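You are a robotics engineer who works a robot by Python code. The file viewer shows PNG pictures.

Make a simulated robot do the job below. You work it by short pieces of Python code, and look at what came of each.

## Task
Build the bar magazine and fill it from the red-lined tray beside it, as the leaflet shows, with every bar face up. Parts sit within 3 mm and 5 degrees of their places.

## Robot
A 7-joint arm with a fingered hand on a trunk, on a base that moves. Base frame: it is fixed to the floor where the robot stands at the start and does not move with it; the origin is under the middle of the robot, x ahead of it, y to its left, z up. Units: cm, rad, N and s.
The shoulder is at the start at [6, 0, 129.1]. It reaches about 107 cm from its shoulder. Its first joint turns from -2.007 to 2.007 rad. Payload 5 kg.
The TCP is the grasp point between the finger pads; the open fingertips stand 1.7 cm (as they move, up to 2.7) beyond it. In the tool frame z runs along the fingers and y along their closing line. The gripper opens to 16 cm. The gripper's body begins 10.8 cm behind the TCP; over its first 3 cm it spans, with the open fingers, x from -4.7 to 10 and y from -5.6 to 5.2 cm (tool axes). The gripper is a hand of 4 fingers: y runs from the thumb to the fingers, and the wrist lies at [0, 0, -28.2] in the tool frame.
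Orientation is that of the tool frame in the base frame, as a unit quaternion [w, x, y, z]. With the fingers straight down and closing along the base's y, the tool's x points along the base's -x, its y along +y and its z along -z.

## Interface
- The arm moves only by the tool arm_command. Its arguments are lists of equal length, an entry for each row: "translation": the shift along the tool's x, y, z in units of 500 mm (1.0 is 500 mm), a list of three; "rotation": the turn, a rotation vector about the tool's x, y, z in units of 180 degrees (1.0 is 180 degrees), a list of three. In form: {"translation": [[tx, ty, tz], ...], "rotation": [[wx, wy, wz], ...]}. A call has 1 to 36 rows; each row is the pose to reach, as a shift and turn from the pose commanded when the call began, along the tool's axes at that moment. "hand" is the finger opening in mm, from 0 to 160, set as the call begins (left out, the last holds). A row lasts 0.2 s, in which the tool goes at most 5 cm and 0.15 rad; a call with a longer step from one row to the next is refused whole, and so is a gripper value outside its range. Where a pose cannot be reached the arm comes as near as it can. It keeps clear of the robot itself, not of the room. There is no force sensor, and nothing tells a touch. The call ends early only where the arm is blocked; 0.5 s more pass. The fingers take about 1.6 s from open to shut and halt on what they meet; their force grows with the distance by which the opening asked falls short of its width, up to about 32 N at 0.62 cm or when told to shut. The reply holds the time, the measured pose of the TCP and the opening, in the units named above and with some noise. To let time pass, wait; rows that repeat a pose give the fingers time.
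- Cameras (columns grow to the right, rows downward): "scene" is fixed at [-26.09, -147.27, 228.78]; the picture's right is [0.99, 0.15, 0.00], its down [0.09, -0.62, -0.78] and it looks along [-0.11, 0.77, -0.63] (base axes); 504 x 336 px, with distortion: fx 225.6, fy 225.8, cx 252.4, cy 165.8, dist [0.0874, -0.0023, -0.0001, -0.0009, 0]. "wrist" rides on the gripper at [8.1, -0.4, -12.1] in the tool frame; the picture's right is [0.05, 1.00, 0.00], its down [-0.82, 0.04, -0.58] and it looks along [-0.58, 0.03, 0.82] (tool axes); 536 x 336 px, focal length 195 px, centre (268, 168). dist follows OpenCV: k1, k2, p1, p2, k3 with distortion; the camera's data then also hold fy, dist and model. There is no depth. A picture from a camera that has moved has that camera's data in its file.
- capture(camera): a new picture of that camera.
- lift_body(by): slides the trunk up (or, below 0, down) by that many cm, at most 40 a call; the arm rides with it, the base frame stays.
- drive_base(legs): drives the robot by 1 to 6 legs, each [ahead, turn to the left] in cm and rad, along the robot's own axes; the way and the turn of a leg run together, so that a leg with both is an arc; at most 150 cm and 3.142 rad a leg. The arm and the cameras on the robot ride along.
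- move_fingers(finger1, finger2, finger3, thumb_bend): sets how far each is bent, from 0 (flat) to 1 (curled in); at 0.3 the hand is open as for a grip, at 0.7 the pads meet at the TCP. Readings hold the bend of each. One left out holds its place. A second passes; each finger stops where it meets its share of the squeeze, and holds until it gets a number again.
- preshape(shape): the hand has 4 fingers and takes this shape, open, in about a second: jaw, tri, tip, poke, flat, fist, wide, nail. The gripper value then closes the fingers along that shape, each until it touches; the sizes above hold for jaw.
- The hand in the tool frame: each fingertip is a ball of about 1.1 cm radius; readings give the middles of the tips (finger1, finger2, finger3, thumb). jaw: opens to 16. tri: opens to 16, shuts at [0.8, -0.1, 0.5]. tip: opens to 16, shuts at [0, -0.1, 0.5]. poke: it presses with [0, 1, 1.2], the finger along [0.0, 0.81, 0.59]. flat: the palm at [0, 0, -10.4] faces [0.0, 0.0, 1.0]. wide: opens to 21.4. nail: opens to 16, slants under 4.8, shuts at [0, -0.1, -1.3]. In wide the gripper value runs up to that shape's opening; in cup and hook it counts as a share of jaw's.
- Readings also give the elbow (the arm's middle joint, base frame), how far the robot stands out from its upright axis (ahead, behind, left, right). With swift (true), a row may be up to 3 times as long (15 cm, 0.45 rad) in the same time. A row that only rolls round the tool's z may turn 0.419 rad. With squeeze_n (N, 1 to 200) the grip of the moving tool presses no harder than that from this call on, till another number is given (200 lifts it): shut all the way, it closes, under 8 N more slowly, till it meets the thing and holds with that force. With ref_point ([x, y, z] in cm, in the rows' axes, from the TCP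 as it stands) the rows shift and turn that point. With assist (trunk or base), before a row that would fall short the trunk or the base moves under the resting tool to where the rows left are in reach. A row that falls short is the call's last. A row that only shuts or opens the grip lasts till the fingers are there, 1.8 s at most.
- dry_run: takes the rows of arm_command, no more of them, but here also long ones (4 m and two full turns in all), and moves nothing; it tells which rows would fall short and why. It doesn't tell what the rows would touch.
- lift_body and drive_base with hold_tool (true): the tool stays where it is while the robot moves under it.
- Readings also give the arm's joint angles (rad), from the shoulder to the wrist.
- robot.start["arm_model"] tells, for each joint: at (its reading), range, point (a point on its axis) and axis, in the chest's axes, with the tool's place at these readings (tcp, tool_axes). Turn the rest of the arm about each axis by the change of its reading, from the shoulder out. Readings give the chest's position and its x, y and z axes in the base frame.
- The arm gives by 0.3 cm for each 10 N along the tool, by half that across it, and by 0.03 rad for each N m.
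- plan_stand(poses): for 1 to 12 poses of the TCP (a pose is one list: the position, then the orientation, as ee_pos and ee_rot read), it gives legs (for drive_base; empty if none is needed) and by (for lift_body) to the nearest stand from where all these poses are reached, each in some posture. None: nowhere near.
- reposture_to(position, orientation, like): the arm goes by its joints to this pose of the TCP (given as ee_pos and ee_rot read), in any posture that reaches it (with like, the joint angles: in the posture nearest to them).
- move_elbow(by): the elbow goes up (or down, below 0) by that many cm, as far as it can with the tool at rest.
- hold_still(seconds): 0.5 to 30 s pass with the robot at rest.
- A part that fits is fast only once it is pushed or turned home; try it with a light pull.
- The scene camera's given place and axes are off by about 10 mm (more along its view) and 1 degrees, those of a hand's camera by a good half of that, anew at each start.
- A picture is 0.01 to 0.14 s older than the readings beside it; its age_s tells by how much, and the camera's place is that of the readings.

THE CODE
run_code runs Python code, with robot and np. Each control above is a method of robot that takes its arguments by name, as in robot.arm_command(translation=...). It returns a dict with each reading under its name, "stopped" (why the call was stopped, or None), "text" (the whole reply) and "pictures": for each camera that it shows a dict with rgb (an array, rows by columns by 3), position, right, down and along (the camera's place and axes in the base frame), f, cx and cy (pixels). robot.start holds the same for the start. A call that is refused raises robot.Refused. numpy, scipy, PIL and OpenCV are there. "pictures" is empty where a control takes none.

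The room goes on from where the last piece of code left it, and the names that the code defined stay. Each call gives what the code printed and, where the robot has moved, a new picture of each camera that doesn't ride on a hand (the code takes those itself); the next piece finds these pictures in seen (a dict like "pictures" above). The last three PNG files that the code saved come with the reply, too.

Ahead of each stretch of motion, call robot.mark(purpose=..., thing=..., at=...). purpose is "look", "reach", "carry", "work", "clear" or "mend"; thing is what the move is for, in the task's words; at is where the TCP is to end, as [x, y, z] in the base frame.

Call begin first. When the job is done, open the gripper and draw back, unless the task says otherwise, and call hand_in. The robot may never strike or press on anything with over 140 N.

Request:
begin()

```text
The code runs in /workdir/runs/start0.
t: 0.0
ee_pos: [53.1, 12.24, 113.47]
ee_rot: [0.0, 0.0, 1.0, 0.0]
opening: 16.01
shape: jaw
bend: [0.3, 0.3, 0.3, 0.3]
fingertips: [[2.97, 9.04, 0.71], [-0.04, 9.02, 0.6], [-2.99, 9.02, 0.64], [0.07, -9.23, 0.44]]
joint angles: [-0.108, 0.337, 0.171, 1.953, -0.342, 1.002, -1.52]
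elbow: [22.28, 2.47, 164.36]
trunk travel left (down, up): [-90.0, 9.0]
robot x, y, heading: [-0.02, 0.36, -0.0]
stands out: [59.1, 30.2, 34.5, 34.5]
chest position: [0.08, 0.04, 128.96]
chest axes: [[1.0, 0.0, 0.0], [0.0, 1.0, -0.0001], [0.0, 0.0001, 1.0]]
at 0 s; pictures: scene
```

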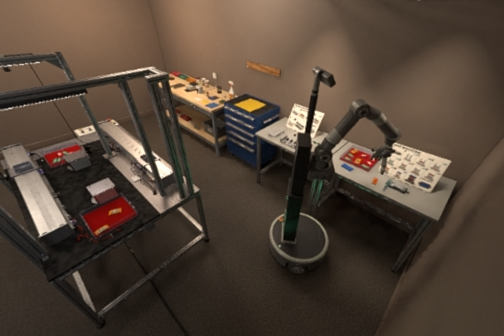

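```python
from PIL import Image
print(robot.start.keys())
for k,v in robot.start.items():
    if k not in('pictures','text'): print(k,v)
r=robot.capture(camera='wrist')
w=r['pictures']['wrist']
print({k:v for k,v in w.items() if k!='rgb'})
Image.fromarray(w['rgb']).resize((1608,1008),Image.LANCZOS).save('w0.png')
r=robot.capture(camera='scene')
s=r['pictures']['scene']
print({k:v for k,v in s.items() if k!='rgb'})
Image.fromarray(s['rgb']).crop((250,80,480,260)).resize((1380,1080),Image.LANCZOS).save('s0.png')
```

```text
dict_keys(['stopped', 'text', 't', 'ee_pos', 'ee_rot', 'opening', 'shape', 'bend', 'fingertips', 'joint angles', 'elbow', 'trunk travel left (down, up)', 'robot x, y, heading', 'stands out', 'chest position', 'chest axes', 'pictures', 'arm_model'])
stopped None
t 0.0
ee_pos [53.1, 12.24, 113.47]
ee_rot [0.0, 0.0, 1.0, 0.0]
opening 16.01
shape jaw
bend [0.3, 0.3, 0.3, 0.3]
fingertips [[2.97, 9.04, 0.71], [-0.04, 9.02, 0.6], [-2.99, 9.02, 0.64], [0.07, -9.23, 0.44]]
joint angles [-0.108, 0.337, 0.171, 1.953, -0.342, 1.002, -1.52]
elbow [22.28, 2.47, 164.36]
trunk travel left (down, up) [-90.0, 9.0]
robot x, y, heading [-0.02, 0.36, -0.0]
stands out [59.1, 30.2, 34.5, 34.5]
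chest position [0.08, 0.04, 128.96]
chest axes [[1.0, 0.0, 0.0], [0.0, 1.0, -0.0001], [0.0, 0.0001, 1.0]]
arm_model {'at': [-0.10751, 0.3372, 0.17069, 1.9525, -0.34174, 1.00182, -1.52071], 'range': [[-1.95477, 1.95477], [-0.31416, 2.70526], [-2.56563, 2.56563], [0.03491, 2.56563], [-2.86234, 2.86234], [-2.86234, 2.86234], [-3.00197, 3.00197]], 'point': [[5.99, -0.01, -9.99], [5.99, -0.01, 0.01], [9.81, 0.4, 10.96], [22.3, 2.42, 35.23], [33.89, 5.92, 29.98], [53.1, 12.23, 12.5], [53.1, 12.23, 5.5]], 'axis': [[0.0, 0.0001, -1.0], [-0.1073, 0.9942, 0.0001], [0.3289, 0.0354, 0.9437], [-0.2651, 0.9626, 0.0563], [0.7187, 0.2362, -0.654], [-0.0434, 0.8649, -0.5001], [0.0002, 0.0001, -1.0]], 'slides': [False, False, False, False, False, False, False], 'tcp': [53.1, 12.23, -15.67], 'tool_axes': [[-1.0, -0.0001, -0.0002], [-0.0001, 1.0, 0.0001], [0.0002, 0.0001, -1.0]]}
{'position': array([ 45.07,  11.86, 125.51]), 'right': array([-0.0522,  0.9987, -0.0013]), 'down': array([0.8157, 0.0433, 0.5767]), 'along': array([ 0.576 ,  0.029 , -0.8169]), 'f': 195.4, 'cx': 268.0, 'cy': 168.0, 'age_s': 0.034}
{'position': array([ -26.09, -147.27,  228.78]), 'right': array([0.9891, 0.1476, 0.    ]), 'down': array([ 0.0925, -0.6202, -0.7789]), 'along': array([-0.1149,  0.7704, -0.6271]), 'f': 225.6, 'cx': 252.4, 'cy': 165.8, 'fy': 225.8, 'dist': array([ 0.0874, -0.0023, -0.0001, -0.0009,  0.    ]), 'model': 'radial', 'age_s': 0.045}
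at 0 s; pictures: w0.png, s0.png
```

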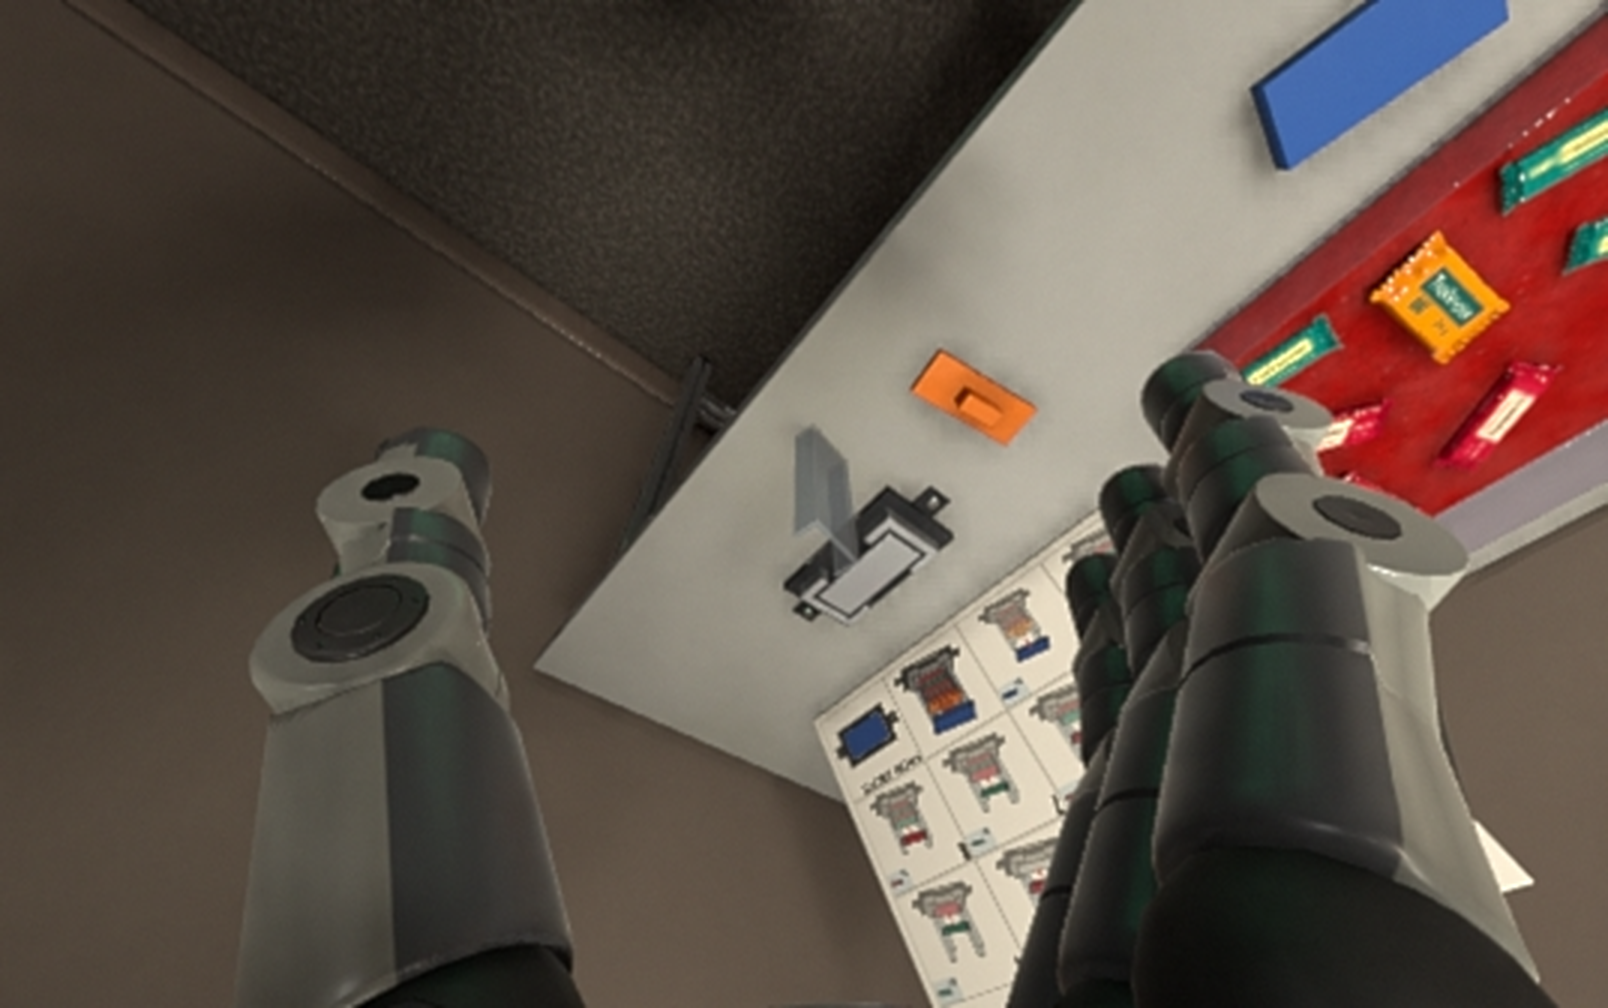

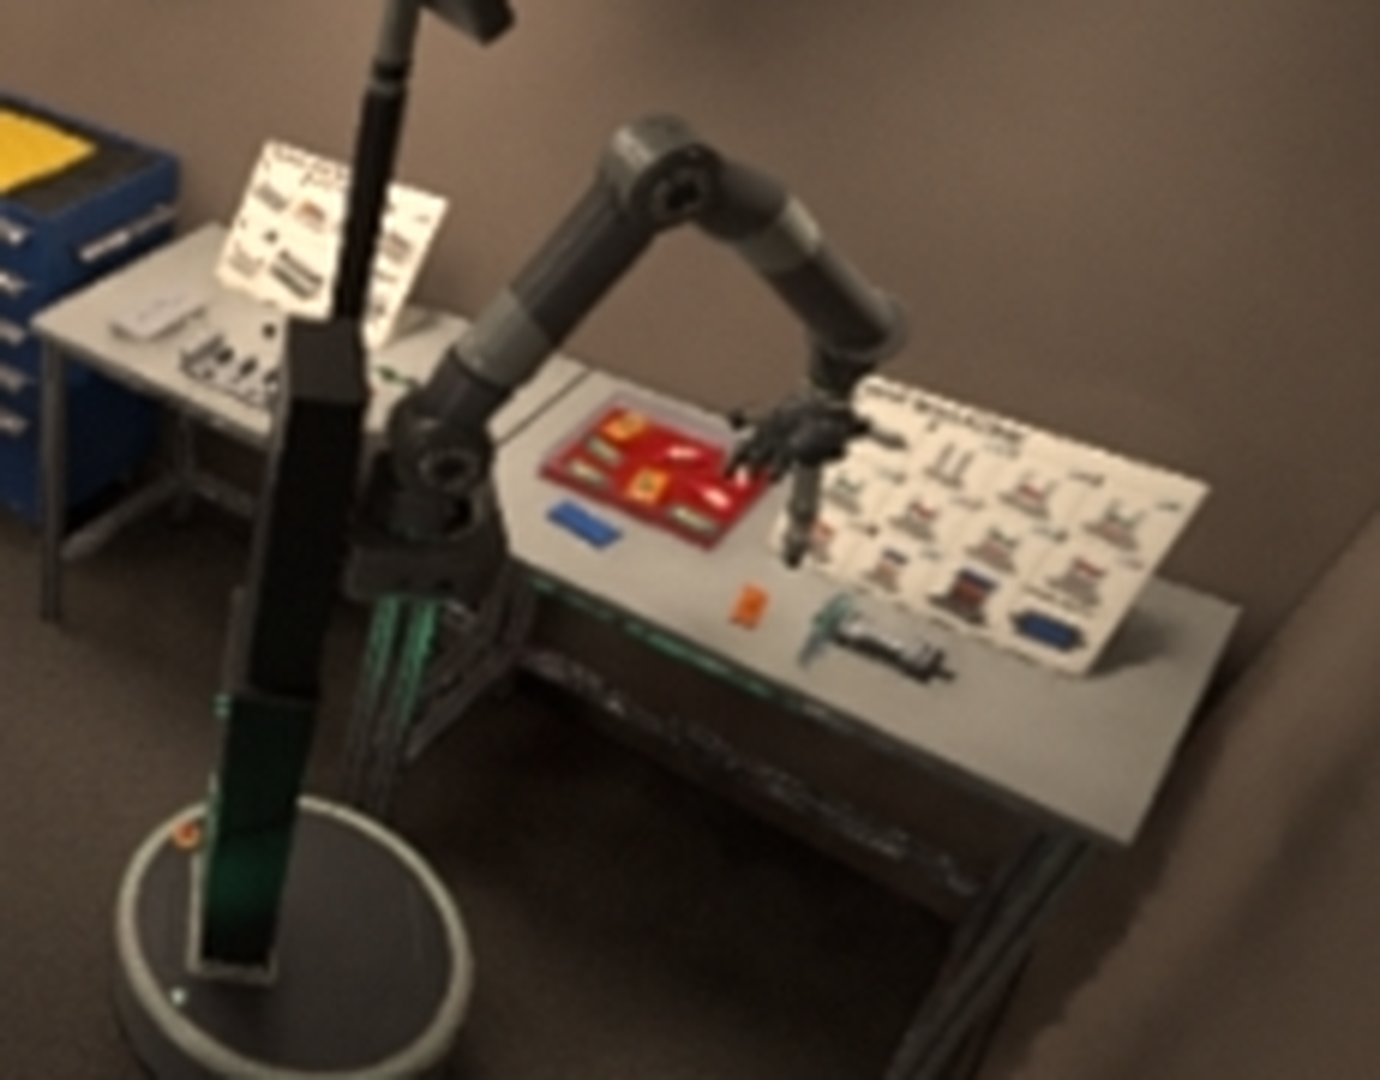

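```python
import cv2
from scipy.spatial.transform import Rotation as Rot, Slerp
def ray(c,u,v):
    fy=c.get('fy',c['f'])
    if 'dist' in c:
        K=np.array([[c['f'],0,c['cx']],[0,fy,c['cy']],[0,0,1]])
        x,y=cv2.undistortPoints(np.array([[[u,v]]],float),K,np.array(c['dist'],float))[0,0]
    else:
        x=(u-c['cx'])/c['f']; y=(v-c['cy'])/fy
    d=np.array(c['along'])+x*np.array(c['right'])+y*np.array(c['down'])
    return np.array(c['position'],float), d/np.linalg.norm(d)
def onz(c,u,v,z):
    o,d=ray(c,u,v); return o+d*(z-o[2])/d[2]
def tri(obs):
    A=np.zeros((3,3));b=np.zeros(3);rs=[]
    for c,u,v in obs:
        o,d=ray(c,u,v);M=np.eye(3)-np.outer(d,d);A+=M;b+=M@o;rs.append((o,M))
    p=np.linalg.solve(A,b)
    return p,[round(float(np.linalg.norm(M@(p-o))),2) for o,M in rs]
def proj(c,P):
    P=np.atleast_2d(P)-c['position']
    x=P@c['right']/(P@c['along']);y=P@c['down']/(P@c['along'])
    if 'dist' in c:
        k1,k2,p1,p2,k3=c['dist'];r2=x*x+y*y;f=1+k1*r2+k2*r2*r2
        x,y=x*f+2*p1*x*y+p2*(r2+2*x*x), y*f+p1*(r2+2*y*y)+2*p2*x*y
    return np.stack([c['cx']+c['f']*x,c['cy']+c.get('fy',c['f'])*y],1)
np.set_printoptions(precision=2,suppress=True,linewidth=150)
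w0=w;s0=s
S=lambda x,y:(s0,250+x/6,80+y/6)
W=lambda x,y:(w0,x/3,y/3)
for n,a,b in [('orange',(750,606),(975,398)),('tablecorner',(1130,845),(535,667)),('leafBR',(1088,672),(815,718)),('blue',(608,548),(1285,168)),('orangebar',(648,487),(1440,297))]:
    print(n,tri([S(*a),W(*b)]))
for z in [72,75,78]:
  print(z)
  for n,a in [('leafBL',(770,545)),('tabBR',(1240,607)),('tabFR',(1130,845)),('tabFL',(500,560)),('tabBL',(590,368)),('trayFR',(710,548)),('trayFL',(540,470)),('trayBL',(610,395))]:
    print(n,onz(*S(*a),z))
```

```text
orange (array([63.68, 26.23, 83.19]), [0.34, 0.34])
tablecorner (array([ 96.  , -14.1 ,  84.49]), [0.49, 0.49])
leafBR (array([103.17,  16.13,  85.33]), [0.16, 0.16])
blue (array([48.2 , 47.16, 75.81]), [0.41, 0.41])
orangebar (array([55.33, 58.6 , 81.37]), [0.55, 0.55])
72
leafBL [77.64 56.55 72.  ]
tabBR [144.21  51.07  72.  ]
tabFR [105.88  -3.02  72.  ]
tabFL [31.41 45.41 72.  ]
tabBL [ 57.36 111.64  72.  ]
trayFR [67.45 54.18 72.  ]
trayFL [42.09 73.51 72.  ]
trayBL [ 59.54 101.71  72.  ]
75
leafBL [75.66 52.65 75.  ]
tabBR [140.95  47.28  75.  ]
tabFR [103.36  -5.78  75.  ]
tabFL [30.31 41.73 75.  ]
tabBL [ 55.77 106.69  75.  ]
trayFR [65.66 50.32 75.  ]
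trayFL [40.78 69.29 75.  ]
trayBL [57.9  96.95 75.  ]
78
leafBL [73.67 48.75 78.  ]
tabBR [137.7   43.48  78.  ]
tabFR [100.83  -8.54  78.  ]
tabFL [29.21 38.04 78.  ]
tabBL [ 54.17 101.73  78.  ]
trayFR [63.87 46.47 78.  ]
trayFL [39.48 65.06 78.  ]
trayBL [56.26 92.19 78.  ]
at 0 s; pictures: none, as the robot has not moved
```

```python
def avgcap(cam,n=6):
    ps=[robot.capture(camera=cam)['pictures'][cam] for i in range(n)]
    c=dict(ps[-1]); c['rgb']=np.mean([p['rgb'].astype(float) for p in ps],0)
    for k in('position','right','down','along'): c[k]=np.mean([p[k] for p in ps],0)
    return c
def show(c,name,box=None,sc=3,gamma=1.0,rot=False):
    a=np.clip(np.asarray(c['rgb'],float),0,255)
    if box: a=a[box[1]:box[3],box[0]:box[2]]
    a=255*(a/255)**gamma
    a=cv2.resize(a.astype(np.float32),None,fx=sc,fy=sc,interpolation=cv2.INTER_CUBIC)
    a=np.clip(a,0,255).astype(np.uint8)
    if rot: a=a[::-1,::-1]
    Image.fromarray(a).save(name)
s0=avgcap('scene',8); w0=avgcap('wrist',8)
show(s0,'s0.png',(250,130,480,300),6,0.55)
show(w0,'w0.png',(220,90,380,230),9,0.9,True)
print(tri([S(862,378),W(1532,882)]))
```

```text
(array([ 74.37,  47.73, 112.68]), [0.6, 0.6])
at 0 s; pictures: s0.png, w0.png
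```

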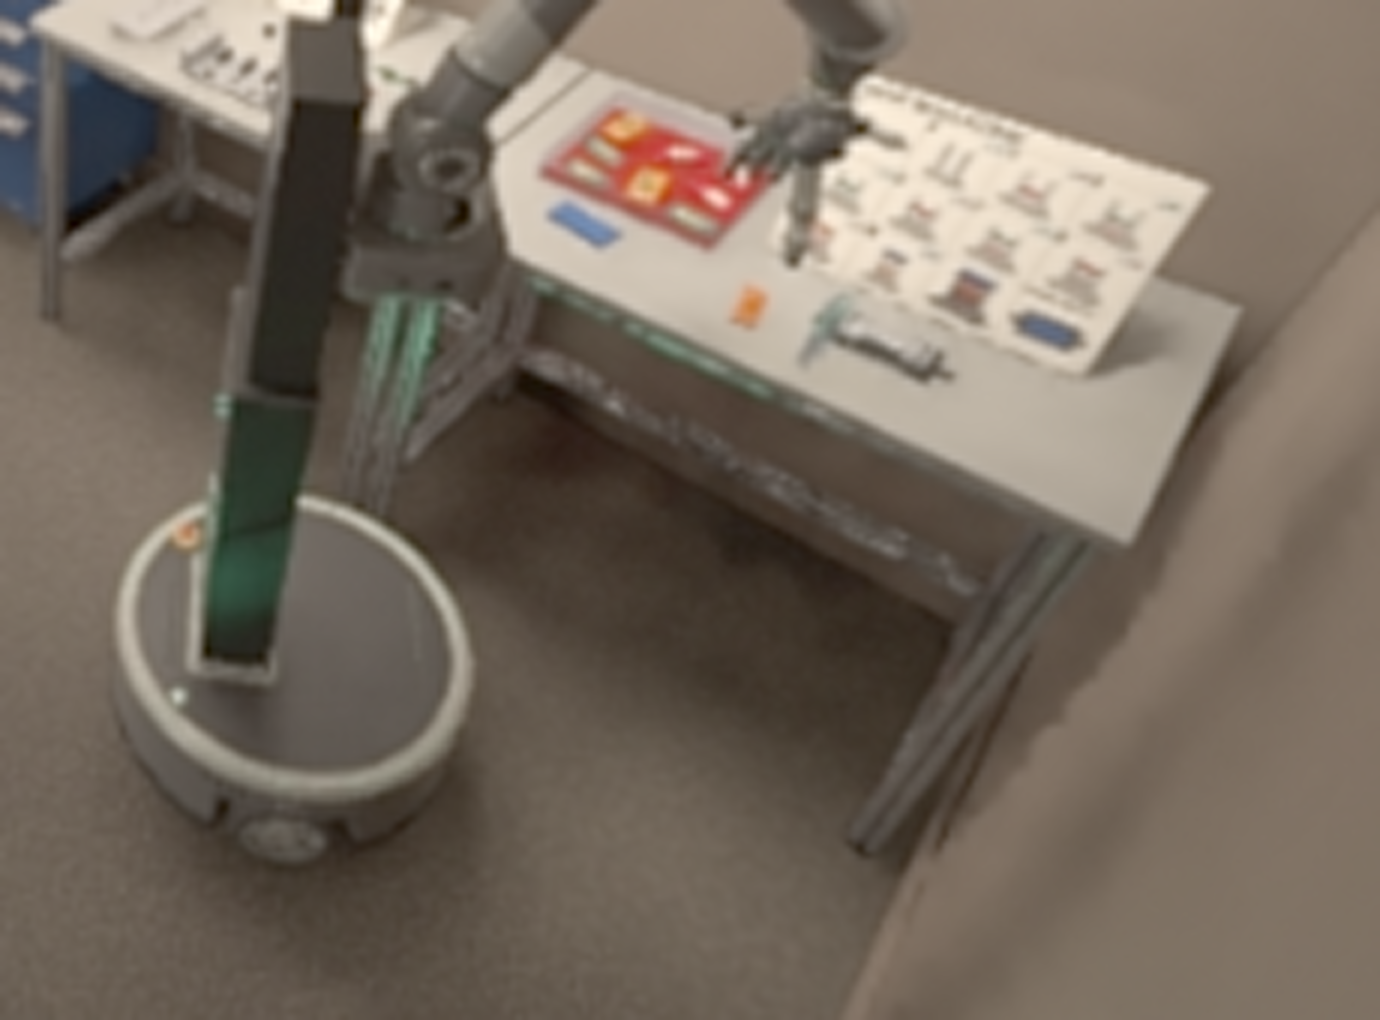

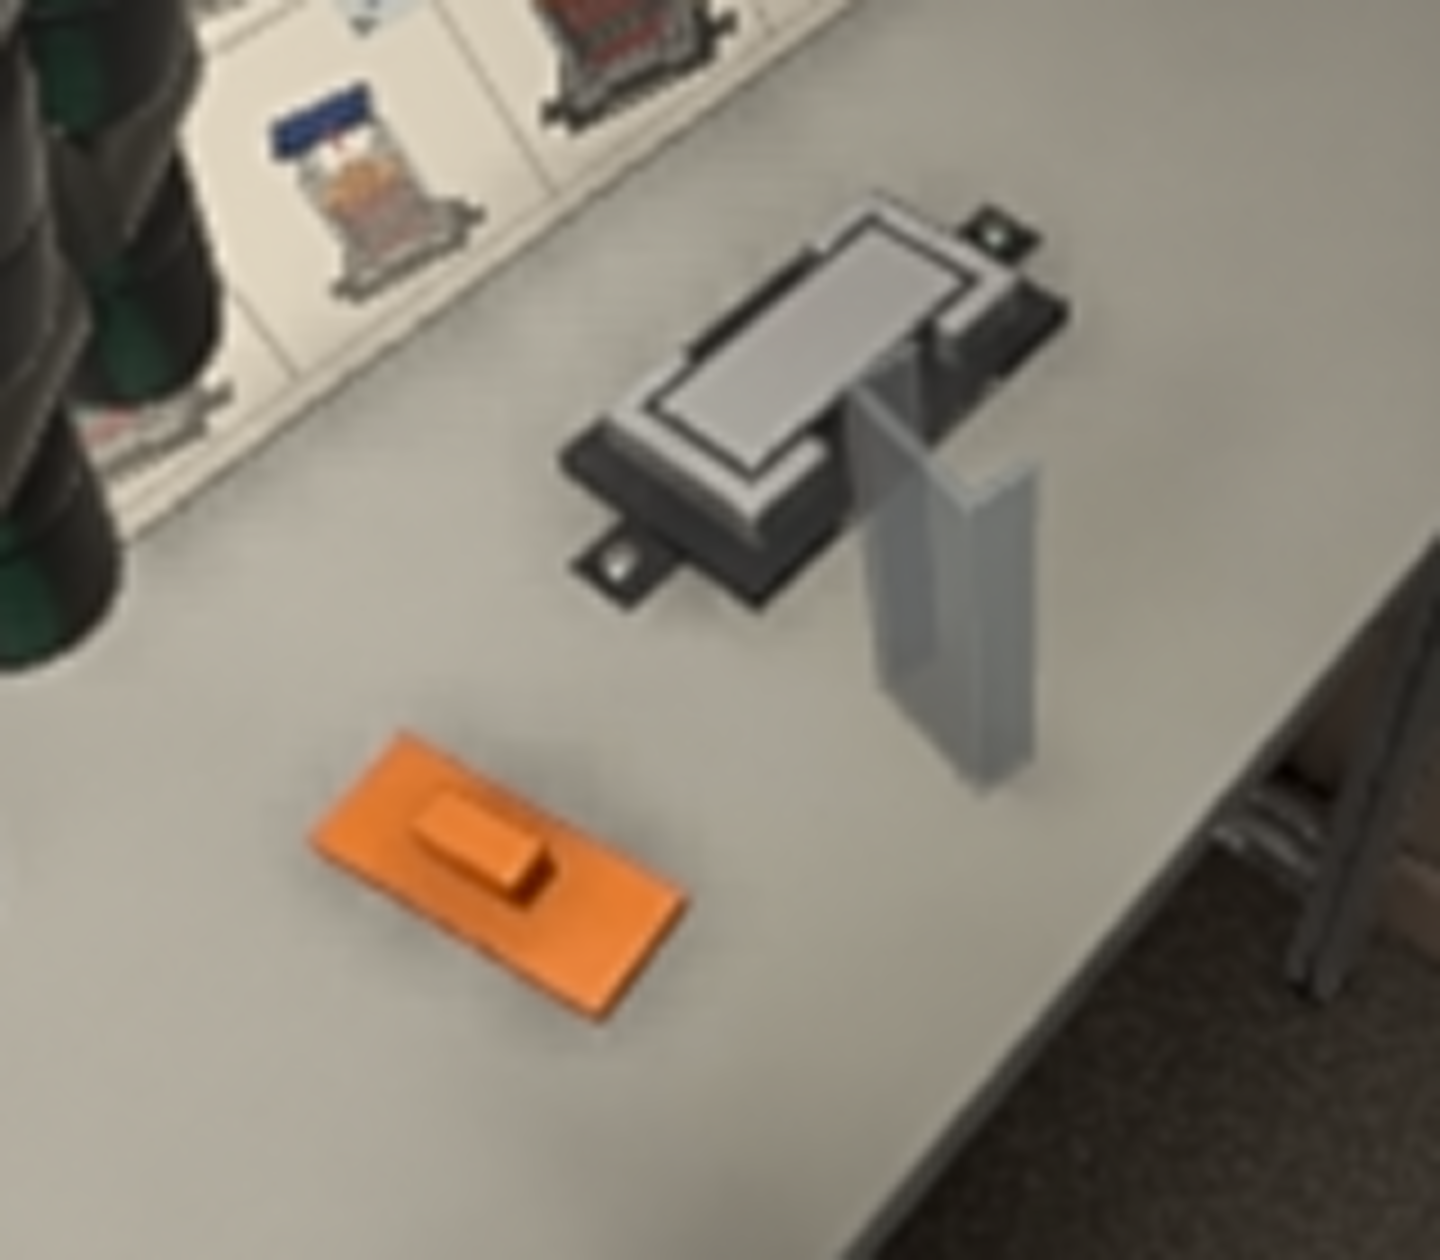

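```python
S2=lambda x,y:(s0,250+x/6,130+y/6)
for n,a,z in [('legFR',(862,850),0),('legFR2',(940,852),0),('leftTabLegFL',(50,317),0),('backlegL',(505,400),0),('baseC',(292,650),25),('wheel',(283,840),8)]:
    print(n,onz(*S2(*a),z))
Z=83
for n,a in [('leafBL',(770,245)),('leafBR',(1088,375)),('tabBR',(1240,307)),('tabFR',(1130,545)),('tabF',(515,260)),('tabBL',(595,70)),('tabL',(500,140)),('trayFR',(710,248)),('trayFL',(540,175)),('trayBL',(620,105)),('leftTabFL',(32,22))]:
    print(n,onz(*S2(*a),Z))
for n,a in [('edge',(1083,0)),('corner',(535,667)),('right',(838,800)),('leafBR',(815,718)),('leafB',(1095,515))]:
    print(n,onz(*W(*a),Z))
```

```text
legFR [ 95.47 -11.08  -0.  ]
legFR2 [107.55  -9.07   0.  ]
leftTabLegFL [-53.42  95.42  -0.  ]
backlegL [52.62 83.75 -0.  ]
baseC [ 0.72 -6.63 25.  ]
wheel [  0.84 -30.33   8.  ]
leafBL [70.36 42.25 83.  ]
leafBR [105.2   18.33  83.  ]
tabBR [132.26  37.16  83.  ]
tabFR [ 96.62 -13.14  83.  ]
tabF [29.75 32.26 83.  ]
tabBL [52.32 92.86 83.  ]
tabL [31.59 66.37 83.  ]
trayFR [60.89 40.05 83.  ]
trayFL [37.09 56.51 83.  ]
trayBL [54.72 81.02 83.  ]
leftTabFL [-58.6  95.6  83. ]
edge [40.21 26.98 83.  ]
corner [ 98.65 -15.18  83.  ]
right [124.7   20.66  83.  ]
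leafBR [106.26  16.31  83.  ]
leafB [74.86 39.56 83.  ]
at 0 s; pictures: none, as the robot has not moved
```

```python
def q2R(q): return Rot.from_quat([q[1],q[2],q[3],q[0]])
def R2q(R):
    x,y,z,w=R.as_quat(); return [w,x,y,z]
TH=np.radians(-35.1)
RB=Rot.from_euler('z',TH)      # bench axes: u to the right, n away, z up
def B(u,n,z): return RB.apply([u,n,z])
def toB(p): return RB.inv().apply(p)
DOWN=q2R([0,0,1,0])
def ori(yaw,tilt=0,roll=0):
    # yaw 0: tool y = +n, tool x = -u ; tilt: fingers lean toward tool -x ; roll: fingers lean toward tool +y
    return RB*Rot.from_euler('z',yaw,degrees=True)*DOWN*Rot.from_euler('y',-tilt,degrees=True)*Rot.from_euler('x',-roll,degrees=True)
class St: pass
G=St(); G.p=np.array(robot.start['ee_pos']); G.R=q2R(robot.start['ee_rot']); G.last=robot.start
def mkrows(wps,v=4.0,w=0.12,blend=4.0,ease=True):
    P=[G.p]+[np.array(a[0],float) for a in wps]; Rs=[G.R]
    for a in wps: Rs.append(a[1] if len(a)>1 and a[1] is not None else Rs[-1])
    vs=[(a[2] if len(a)>2 else v) for a in wps]
    n=len(wps); sl=Slerp(np.arange(n+1),Rot.concatenate(Rs))
    L=[np.linalg.norm(P[i+1]-P[i]) for i in range(n)]
    ts=np.linspace(0,n,200*n+1); pts=[]
    for t in ts:
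        i=min(int(t),n-1); p=P[i]+(t-i)*(P[i+1]-P[i])
        k=int(round(t))
        if 0<k<n and blend>0 and L[k-1]>1e-6 and L[k]>1e-6:
            b=min(blend,0.45*L[k-1],0.45*L[k]); a0=b/L[k-1]; a1=b/L[k]
            if -a0<t-k<a1:
                s=0.5+0.5*((t-k)/a0 if t<k else (t-k)/a1)
                A=P[k]+(P[k-1]-P[k])*a0; C=P[k]+(P[k+1]-P[k])*a1
                p=(1-s)**2*A+2*s*(1-s)*P[k]+s*s*C
        pts.append(p)
    pts=np.array(pts); rr=sl(ts)
    dp=np.linalg.norm(np.diff(pts,axis=0),axis=1); dr=(rr[:-1].inv()*rr[1:]).magnitude()
    vv=np.array([vs[min(int(t),n-1)] for t in ts[:-1]])
    c=np.concatenate([[0],np.cumsum(np.maximum(dp/vv,dr/w)+1e-9)]); T=c[-1]
    N=max(1,int(np.ceil(T-1e-4)))
    if ease and N>=3:
        N=int(np.ceil(T+1)); st=np.ones(N); st[0]=st[-1]=0.5; f=np.cumsum(st)/st.sum()
    else: f=np.arange(1,N+1)/N
    tq=np.clip(np.interp(f*T,c,ts),0,n)
    pp=np.stack([np.interp(tq,ts,pts[:,j]) for j in range(3)],1); RR=sl(tq)
    return pp,RR
def rel(pp,RR):
    return (G.R.inv().apply(pp-G.p)/50).tolist(), ((G.R.inv()*RR).as_rotvec()/np.pi).tolist()
def rep(r):
    G.last=r
    p=np.array(r['ee_pos']);R=q2R(r['ee_rot'])
    print('t',r['t'],'stop',r['stopped'],'B',toB(p),'err(B)',toB(p-G.p),'rot err deg',np.degrees(toB((R*G.R.inv()).as_rotvec())),'open',r['opening'],'q',r['joint angles'],'elb',toB(r['elbow']))
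def go(wps,v=4.0,w=0.12,blend=4.0,dry=False,hold=0,ease=True,**kw):
    pp,RR=mkrows(wps,v,w,blend,ease)
    tr,ro=rel(pp,RR)
    tr+= [tr[-1]]*hold; ro+=[ro[-1]]*hold
    if dry:
        r=robot.dry_run(translation=tr,rotation=ro); print(len(tr),'rows:',r['text']); return r
    r=robot.arm_command(translation=tr,rotation=ro,**kw)
    G.p=pp[-1];G.R=RR[-1]; rep(r)
    if r['stopped']: print(r['text'])
    return r
def mark(pu,th,p): robot.mark(purpose=pu,thing=th,at=[round(float(x),1) for x in p])
R1=ori(90,40); print(toB(R1.as_matrix().T))
P1=B(54,65,104)
print(toB(P1+R1.apply([8.1,-.4,-12.1])))
go([(P1,R1)],dry=True)
```

```text
[[-0.   -0.77 -0.64]
 [-1.    0.    0.  ]
 [ 0.    0.64 -0.77]]
[ 54.4   51.02 108.06]
11 rows: every row is in reach
fingertips at the last pose, as now bent (base frame): [[73.1, 25.8, 101.5], [74.5, 27.7, 103.4], [75.8, 29.6, 105.3], [89.2, 17.1, 103.6]]
at 0 s; pictures: scene
```

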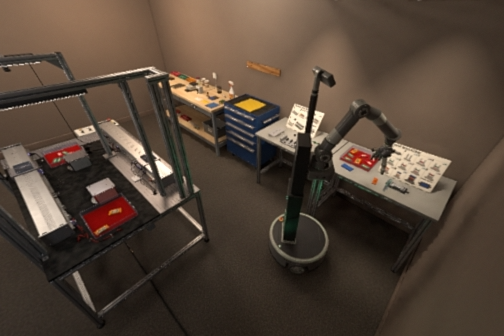

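```python
mark('look','leaflet',P1)
go([(P1,R1)])
w1=avgcap('wrist',8)
show(w1,'w1.png',None,3,1.0,True)
```

```text
t 2.8 stop None B [ 53.79  65.19 103.93] err(B) [-0.21  0.19 -0.07] rot err deg [ 0.08  0.05 -0.11] open 16.01 q [0.342, 1.096, 0.764, 1.361, -0.312, 0.478, -2.564] elb [ 38.5   15.57 144.1 ]
at 3 s; pictures: scene, w1.png
```

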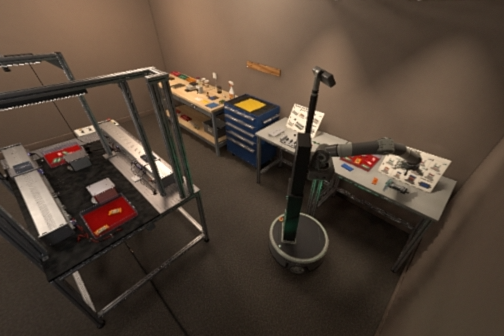

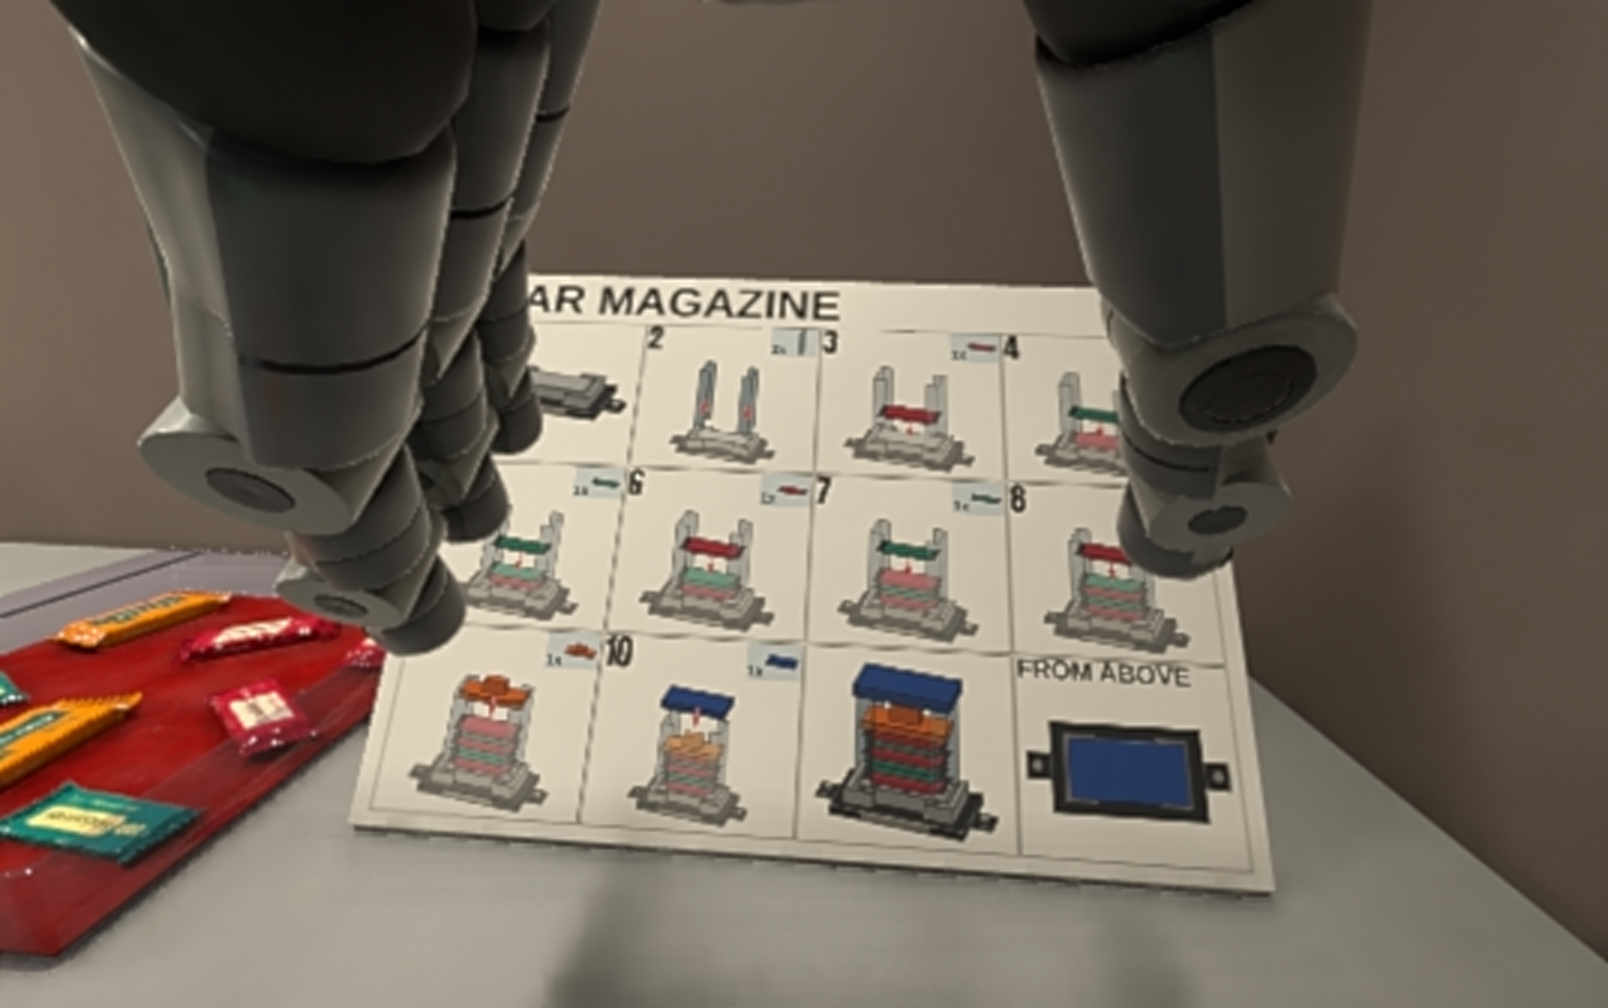

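```python
w1=avgcap('wrist',16)
def showr(c,name,box,sc=6,gamma=1.0):
    # box in the 180-degree rotated picture
    d=dict(c); d['rgb']=np.asarray(c['rgb'])[::-1,::-1]; show(d,name,box,sc,gamma)
showr(w1,'a.png',(150,100,400,222),7)
showr(w1,'b.png',(125,200,415,295),6)
s1=avgcap('scene',8)
show(s1,'s0.png',(290,120,460,230),9,0.7)
```

```text
at 3 s; pictures: a.png, b.png, s0.png
```

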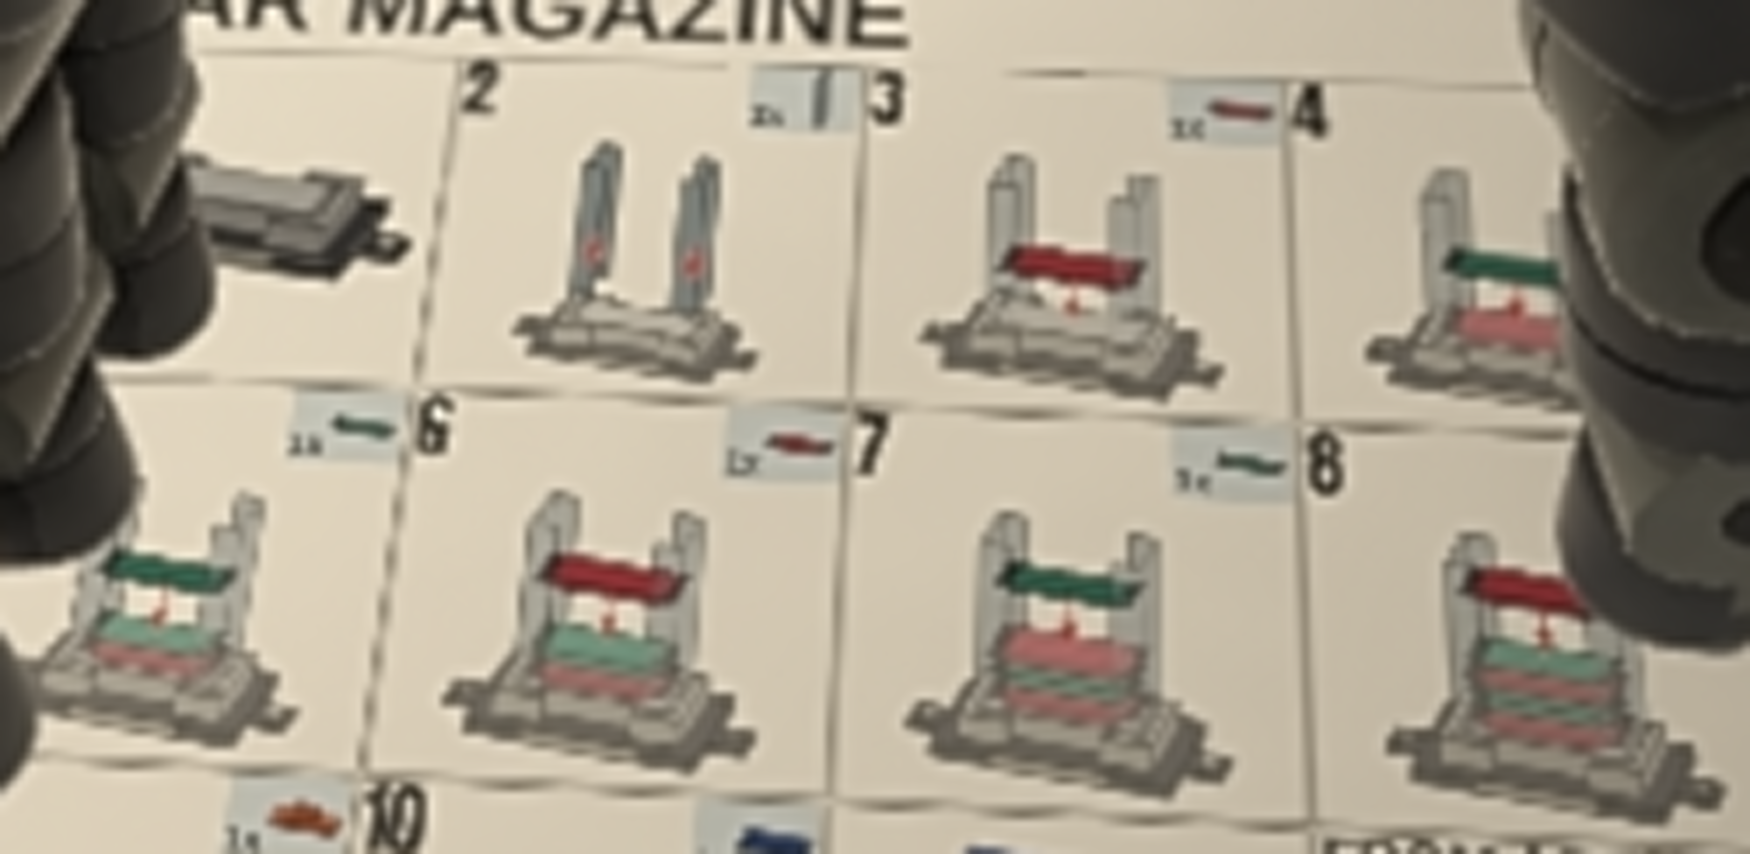

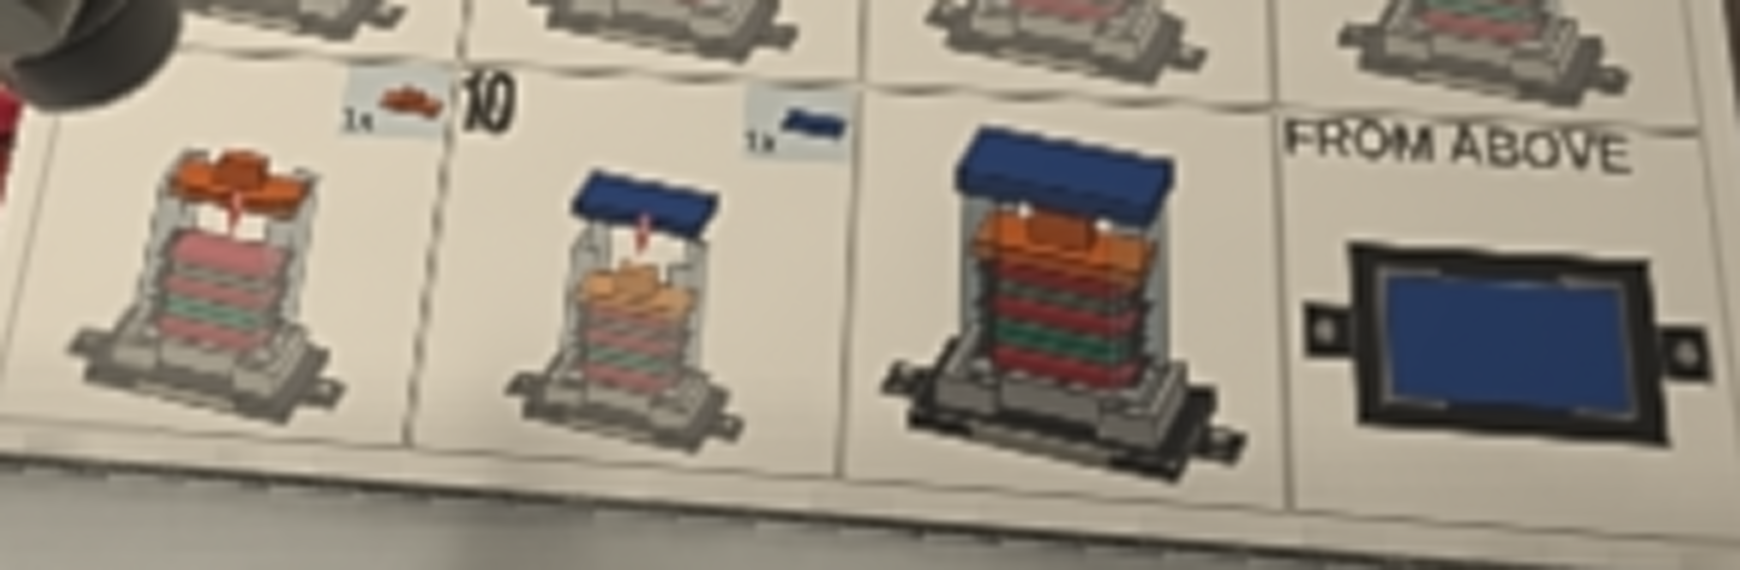

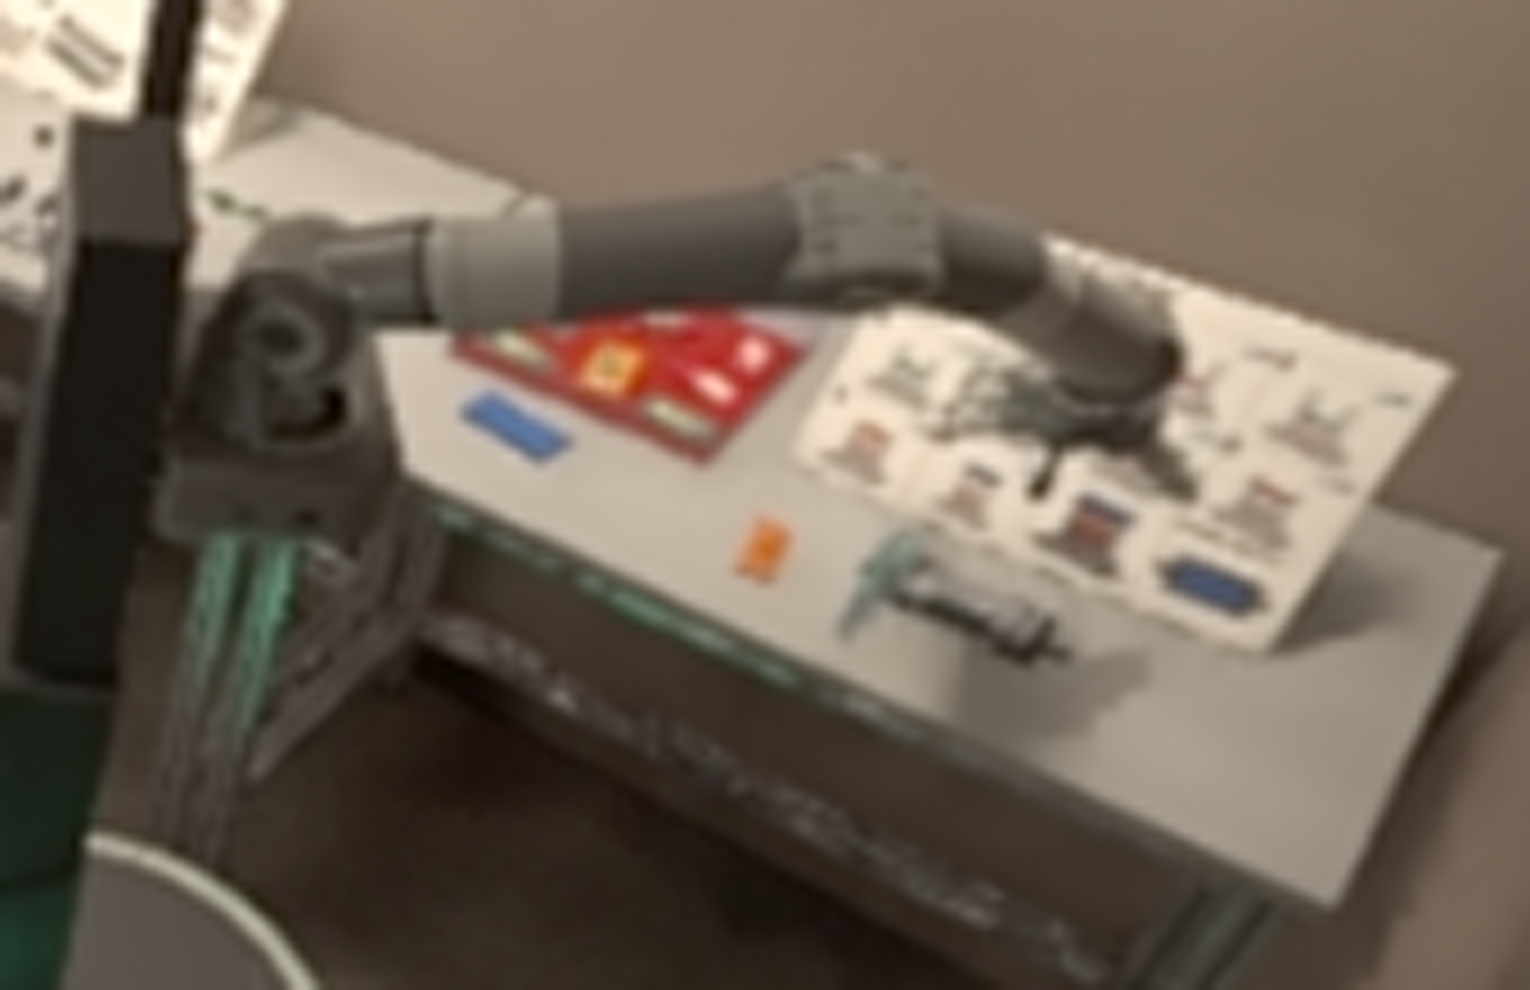

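```python
W1=lambda x,y:(w1,536-x/3,336-y/3)
for n,a,b in [('leafBR',(815,718),(1275,893)),('lid pic',(867,735),(1128,770)),('redbar',(1352,428),(262,713)),('green',(1280,360),(95,822))]:
    p,e=tri([W(*a),W1(*b)]);print(n,toB(p),e)
def topview(c,z,ub,nb,sc=12):
    us=np.arange(ub[0],ub[1],1/sc)+.5/sc; ns=np.arange(nb[1],nb[0],-1/sc)-.5/sc
    U,N=np.meshgrid(us,ns); P=RB.apply(np.stack([U.ravel(),N.ravel(),np.full(U.size,z)],1))
    uv=proj(c,P)-0.5; uv[(P-c['position'])@c['along']<=0]=-10
    return cv2.remap(np.asarray(c['rgb'],np.float32),uv[:,0].reshape(U.shape).astype(np.float32),uv[:,1].reshape(U.shape).astype(np.float32),cv2.INTER_CUBIC)
def grid(a,ub,nb,sc,step):
    a=np.clip(a,0,255).astype(np.uint8).copy()
    for u in np.arange(np.ceil(ub[0]/step)*step,ub[1],step):
        x=int((u-ub[0])*sc); cv2.putText(a,'%g'%u,(x+2,14),0,.5,(255,255,0),1)
        for n in np.arange(np.ceil(nb[0]/step)*step,nb[1],step):
            y=int((nb[1]-n)*sc); cv2.drawMarker(a,(x,y),(0,255,255),cv2.MARKER_CROSS,7,1)
    for n in np.arange(np.ceil(nb[0]/step)*step,nb[1],step):
        cv2.putText(a,'%g'%n,(2,int((nb[1]-n)*sc)-2),0,.5,(255,255,0),1)
    return a
def tv(c,z,ub,nb,sc,name,step=5):
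    a=grid(topview(c,z,ub,nb,sc),ub,nb,sc,step)
    if name: Image.fromarray(a).save(name)
    return a
tv(w0,85,(-15,90),(38,105),15,'a.png');tv(s0,85,(-15,90),(38,105),15,'b.png');tv(w1,85,(-15,90),(38,105),15,'c.png')
```

```text
leafBR [74.74 72.24 85.66] [0.17, 0.17]
lid pic [68.24 73.63 90.52] [0.11, 0.11]
redbar [20.93 81.   85.84] [0.11, 0.11]
green [21.6  71.88 85.93] [0.28, 0.28]
at 3 s; pictures: a.png, b.png, c.png
```

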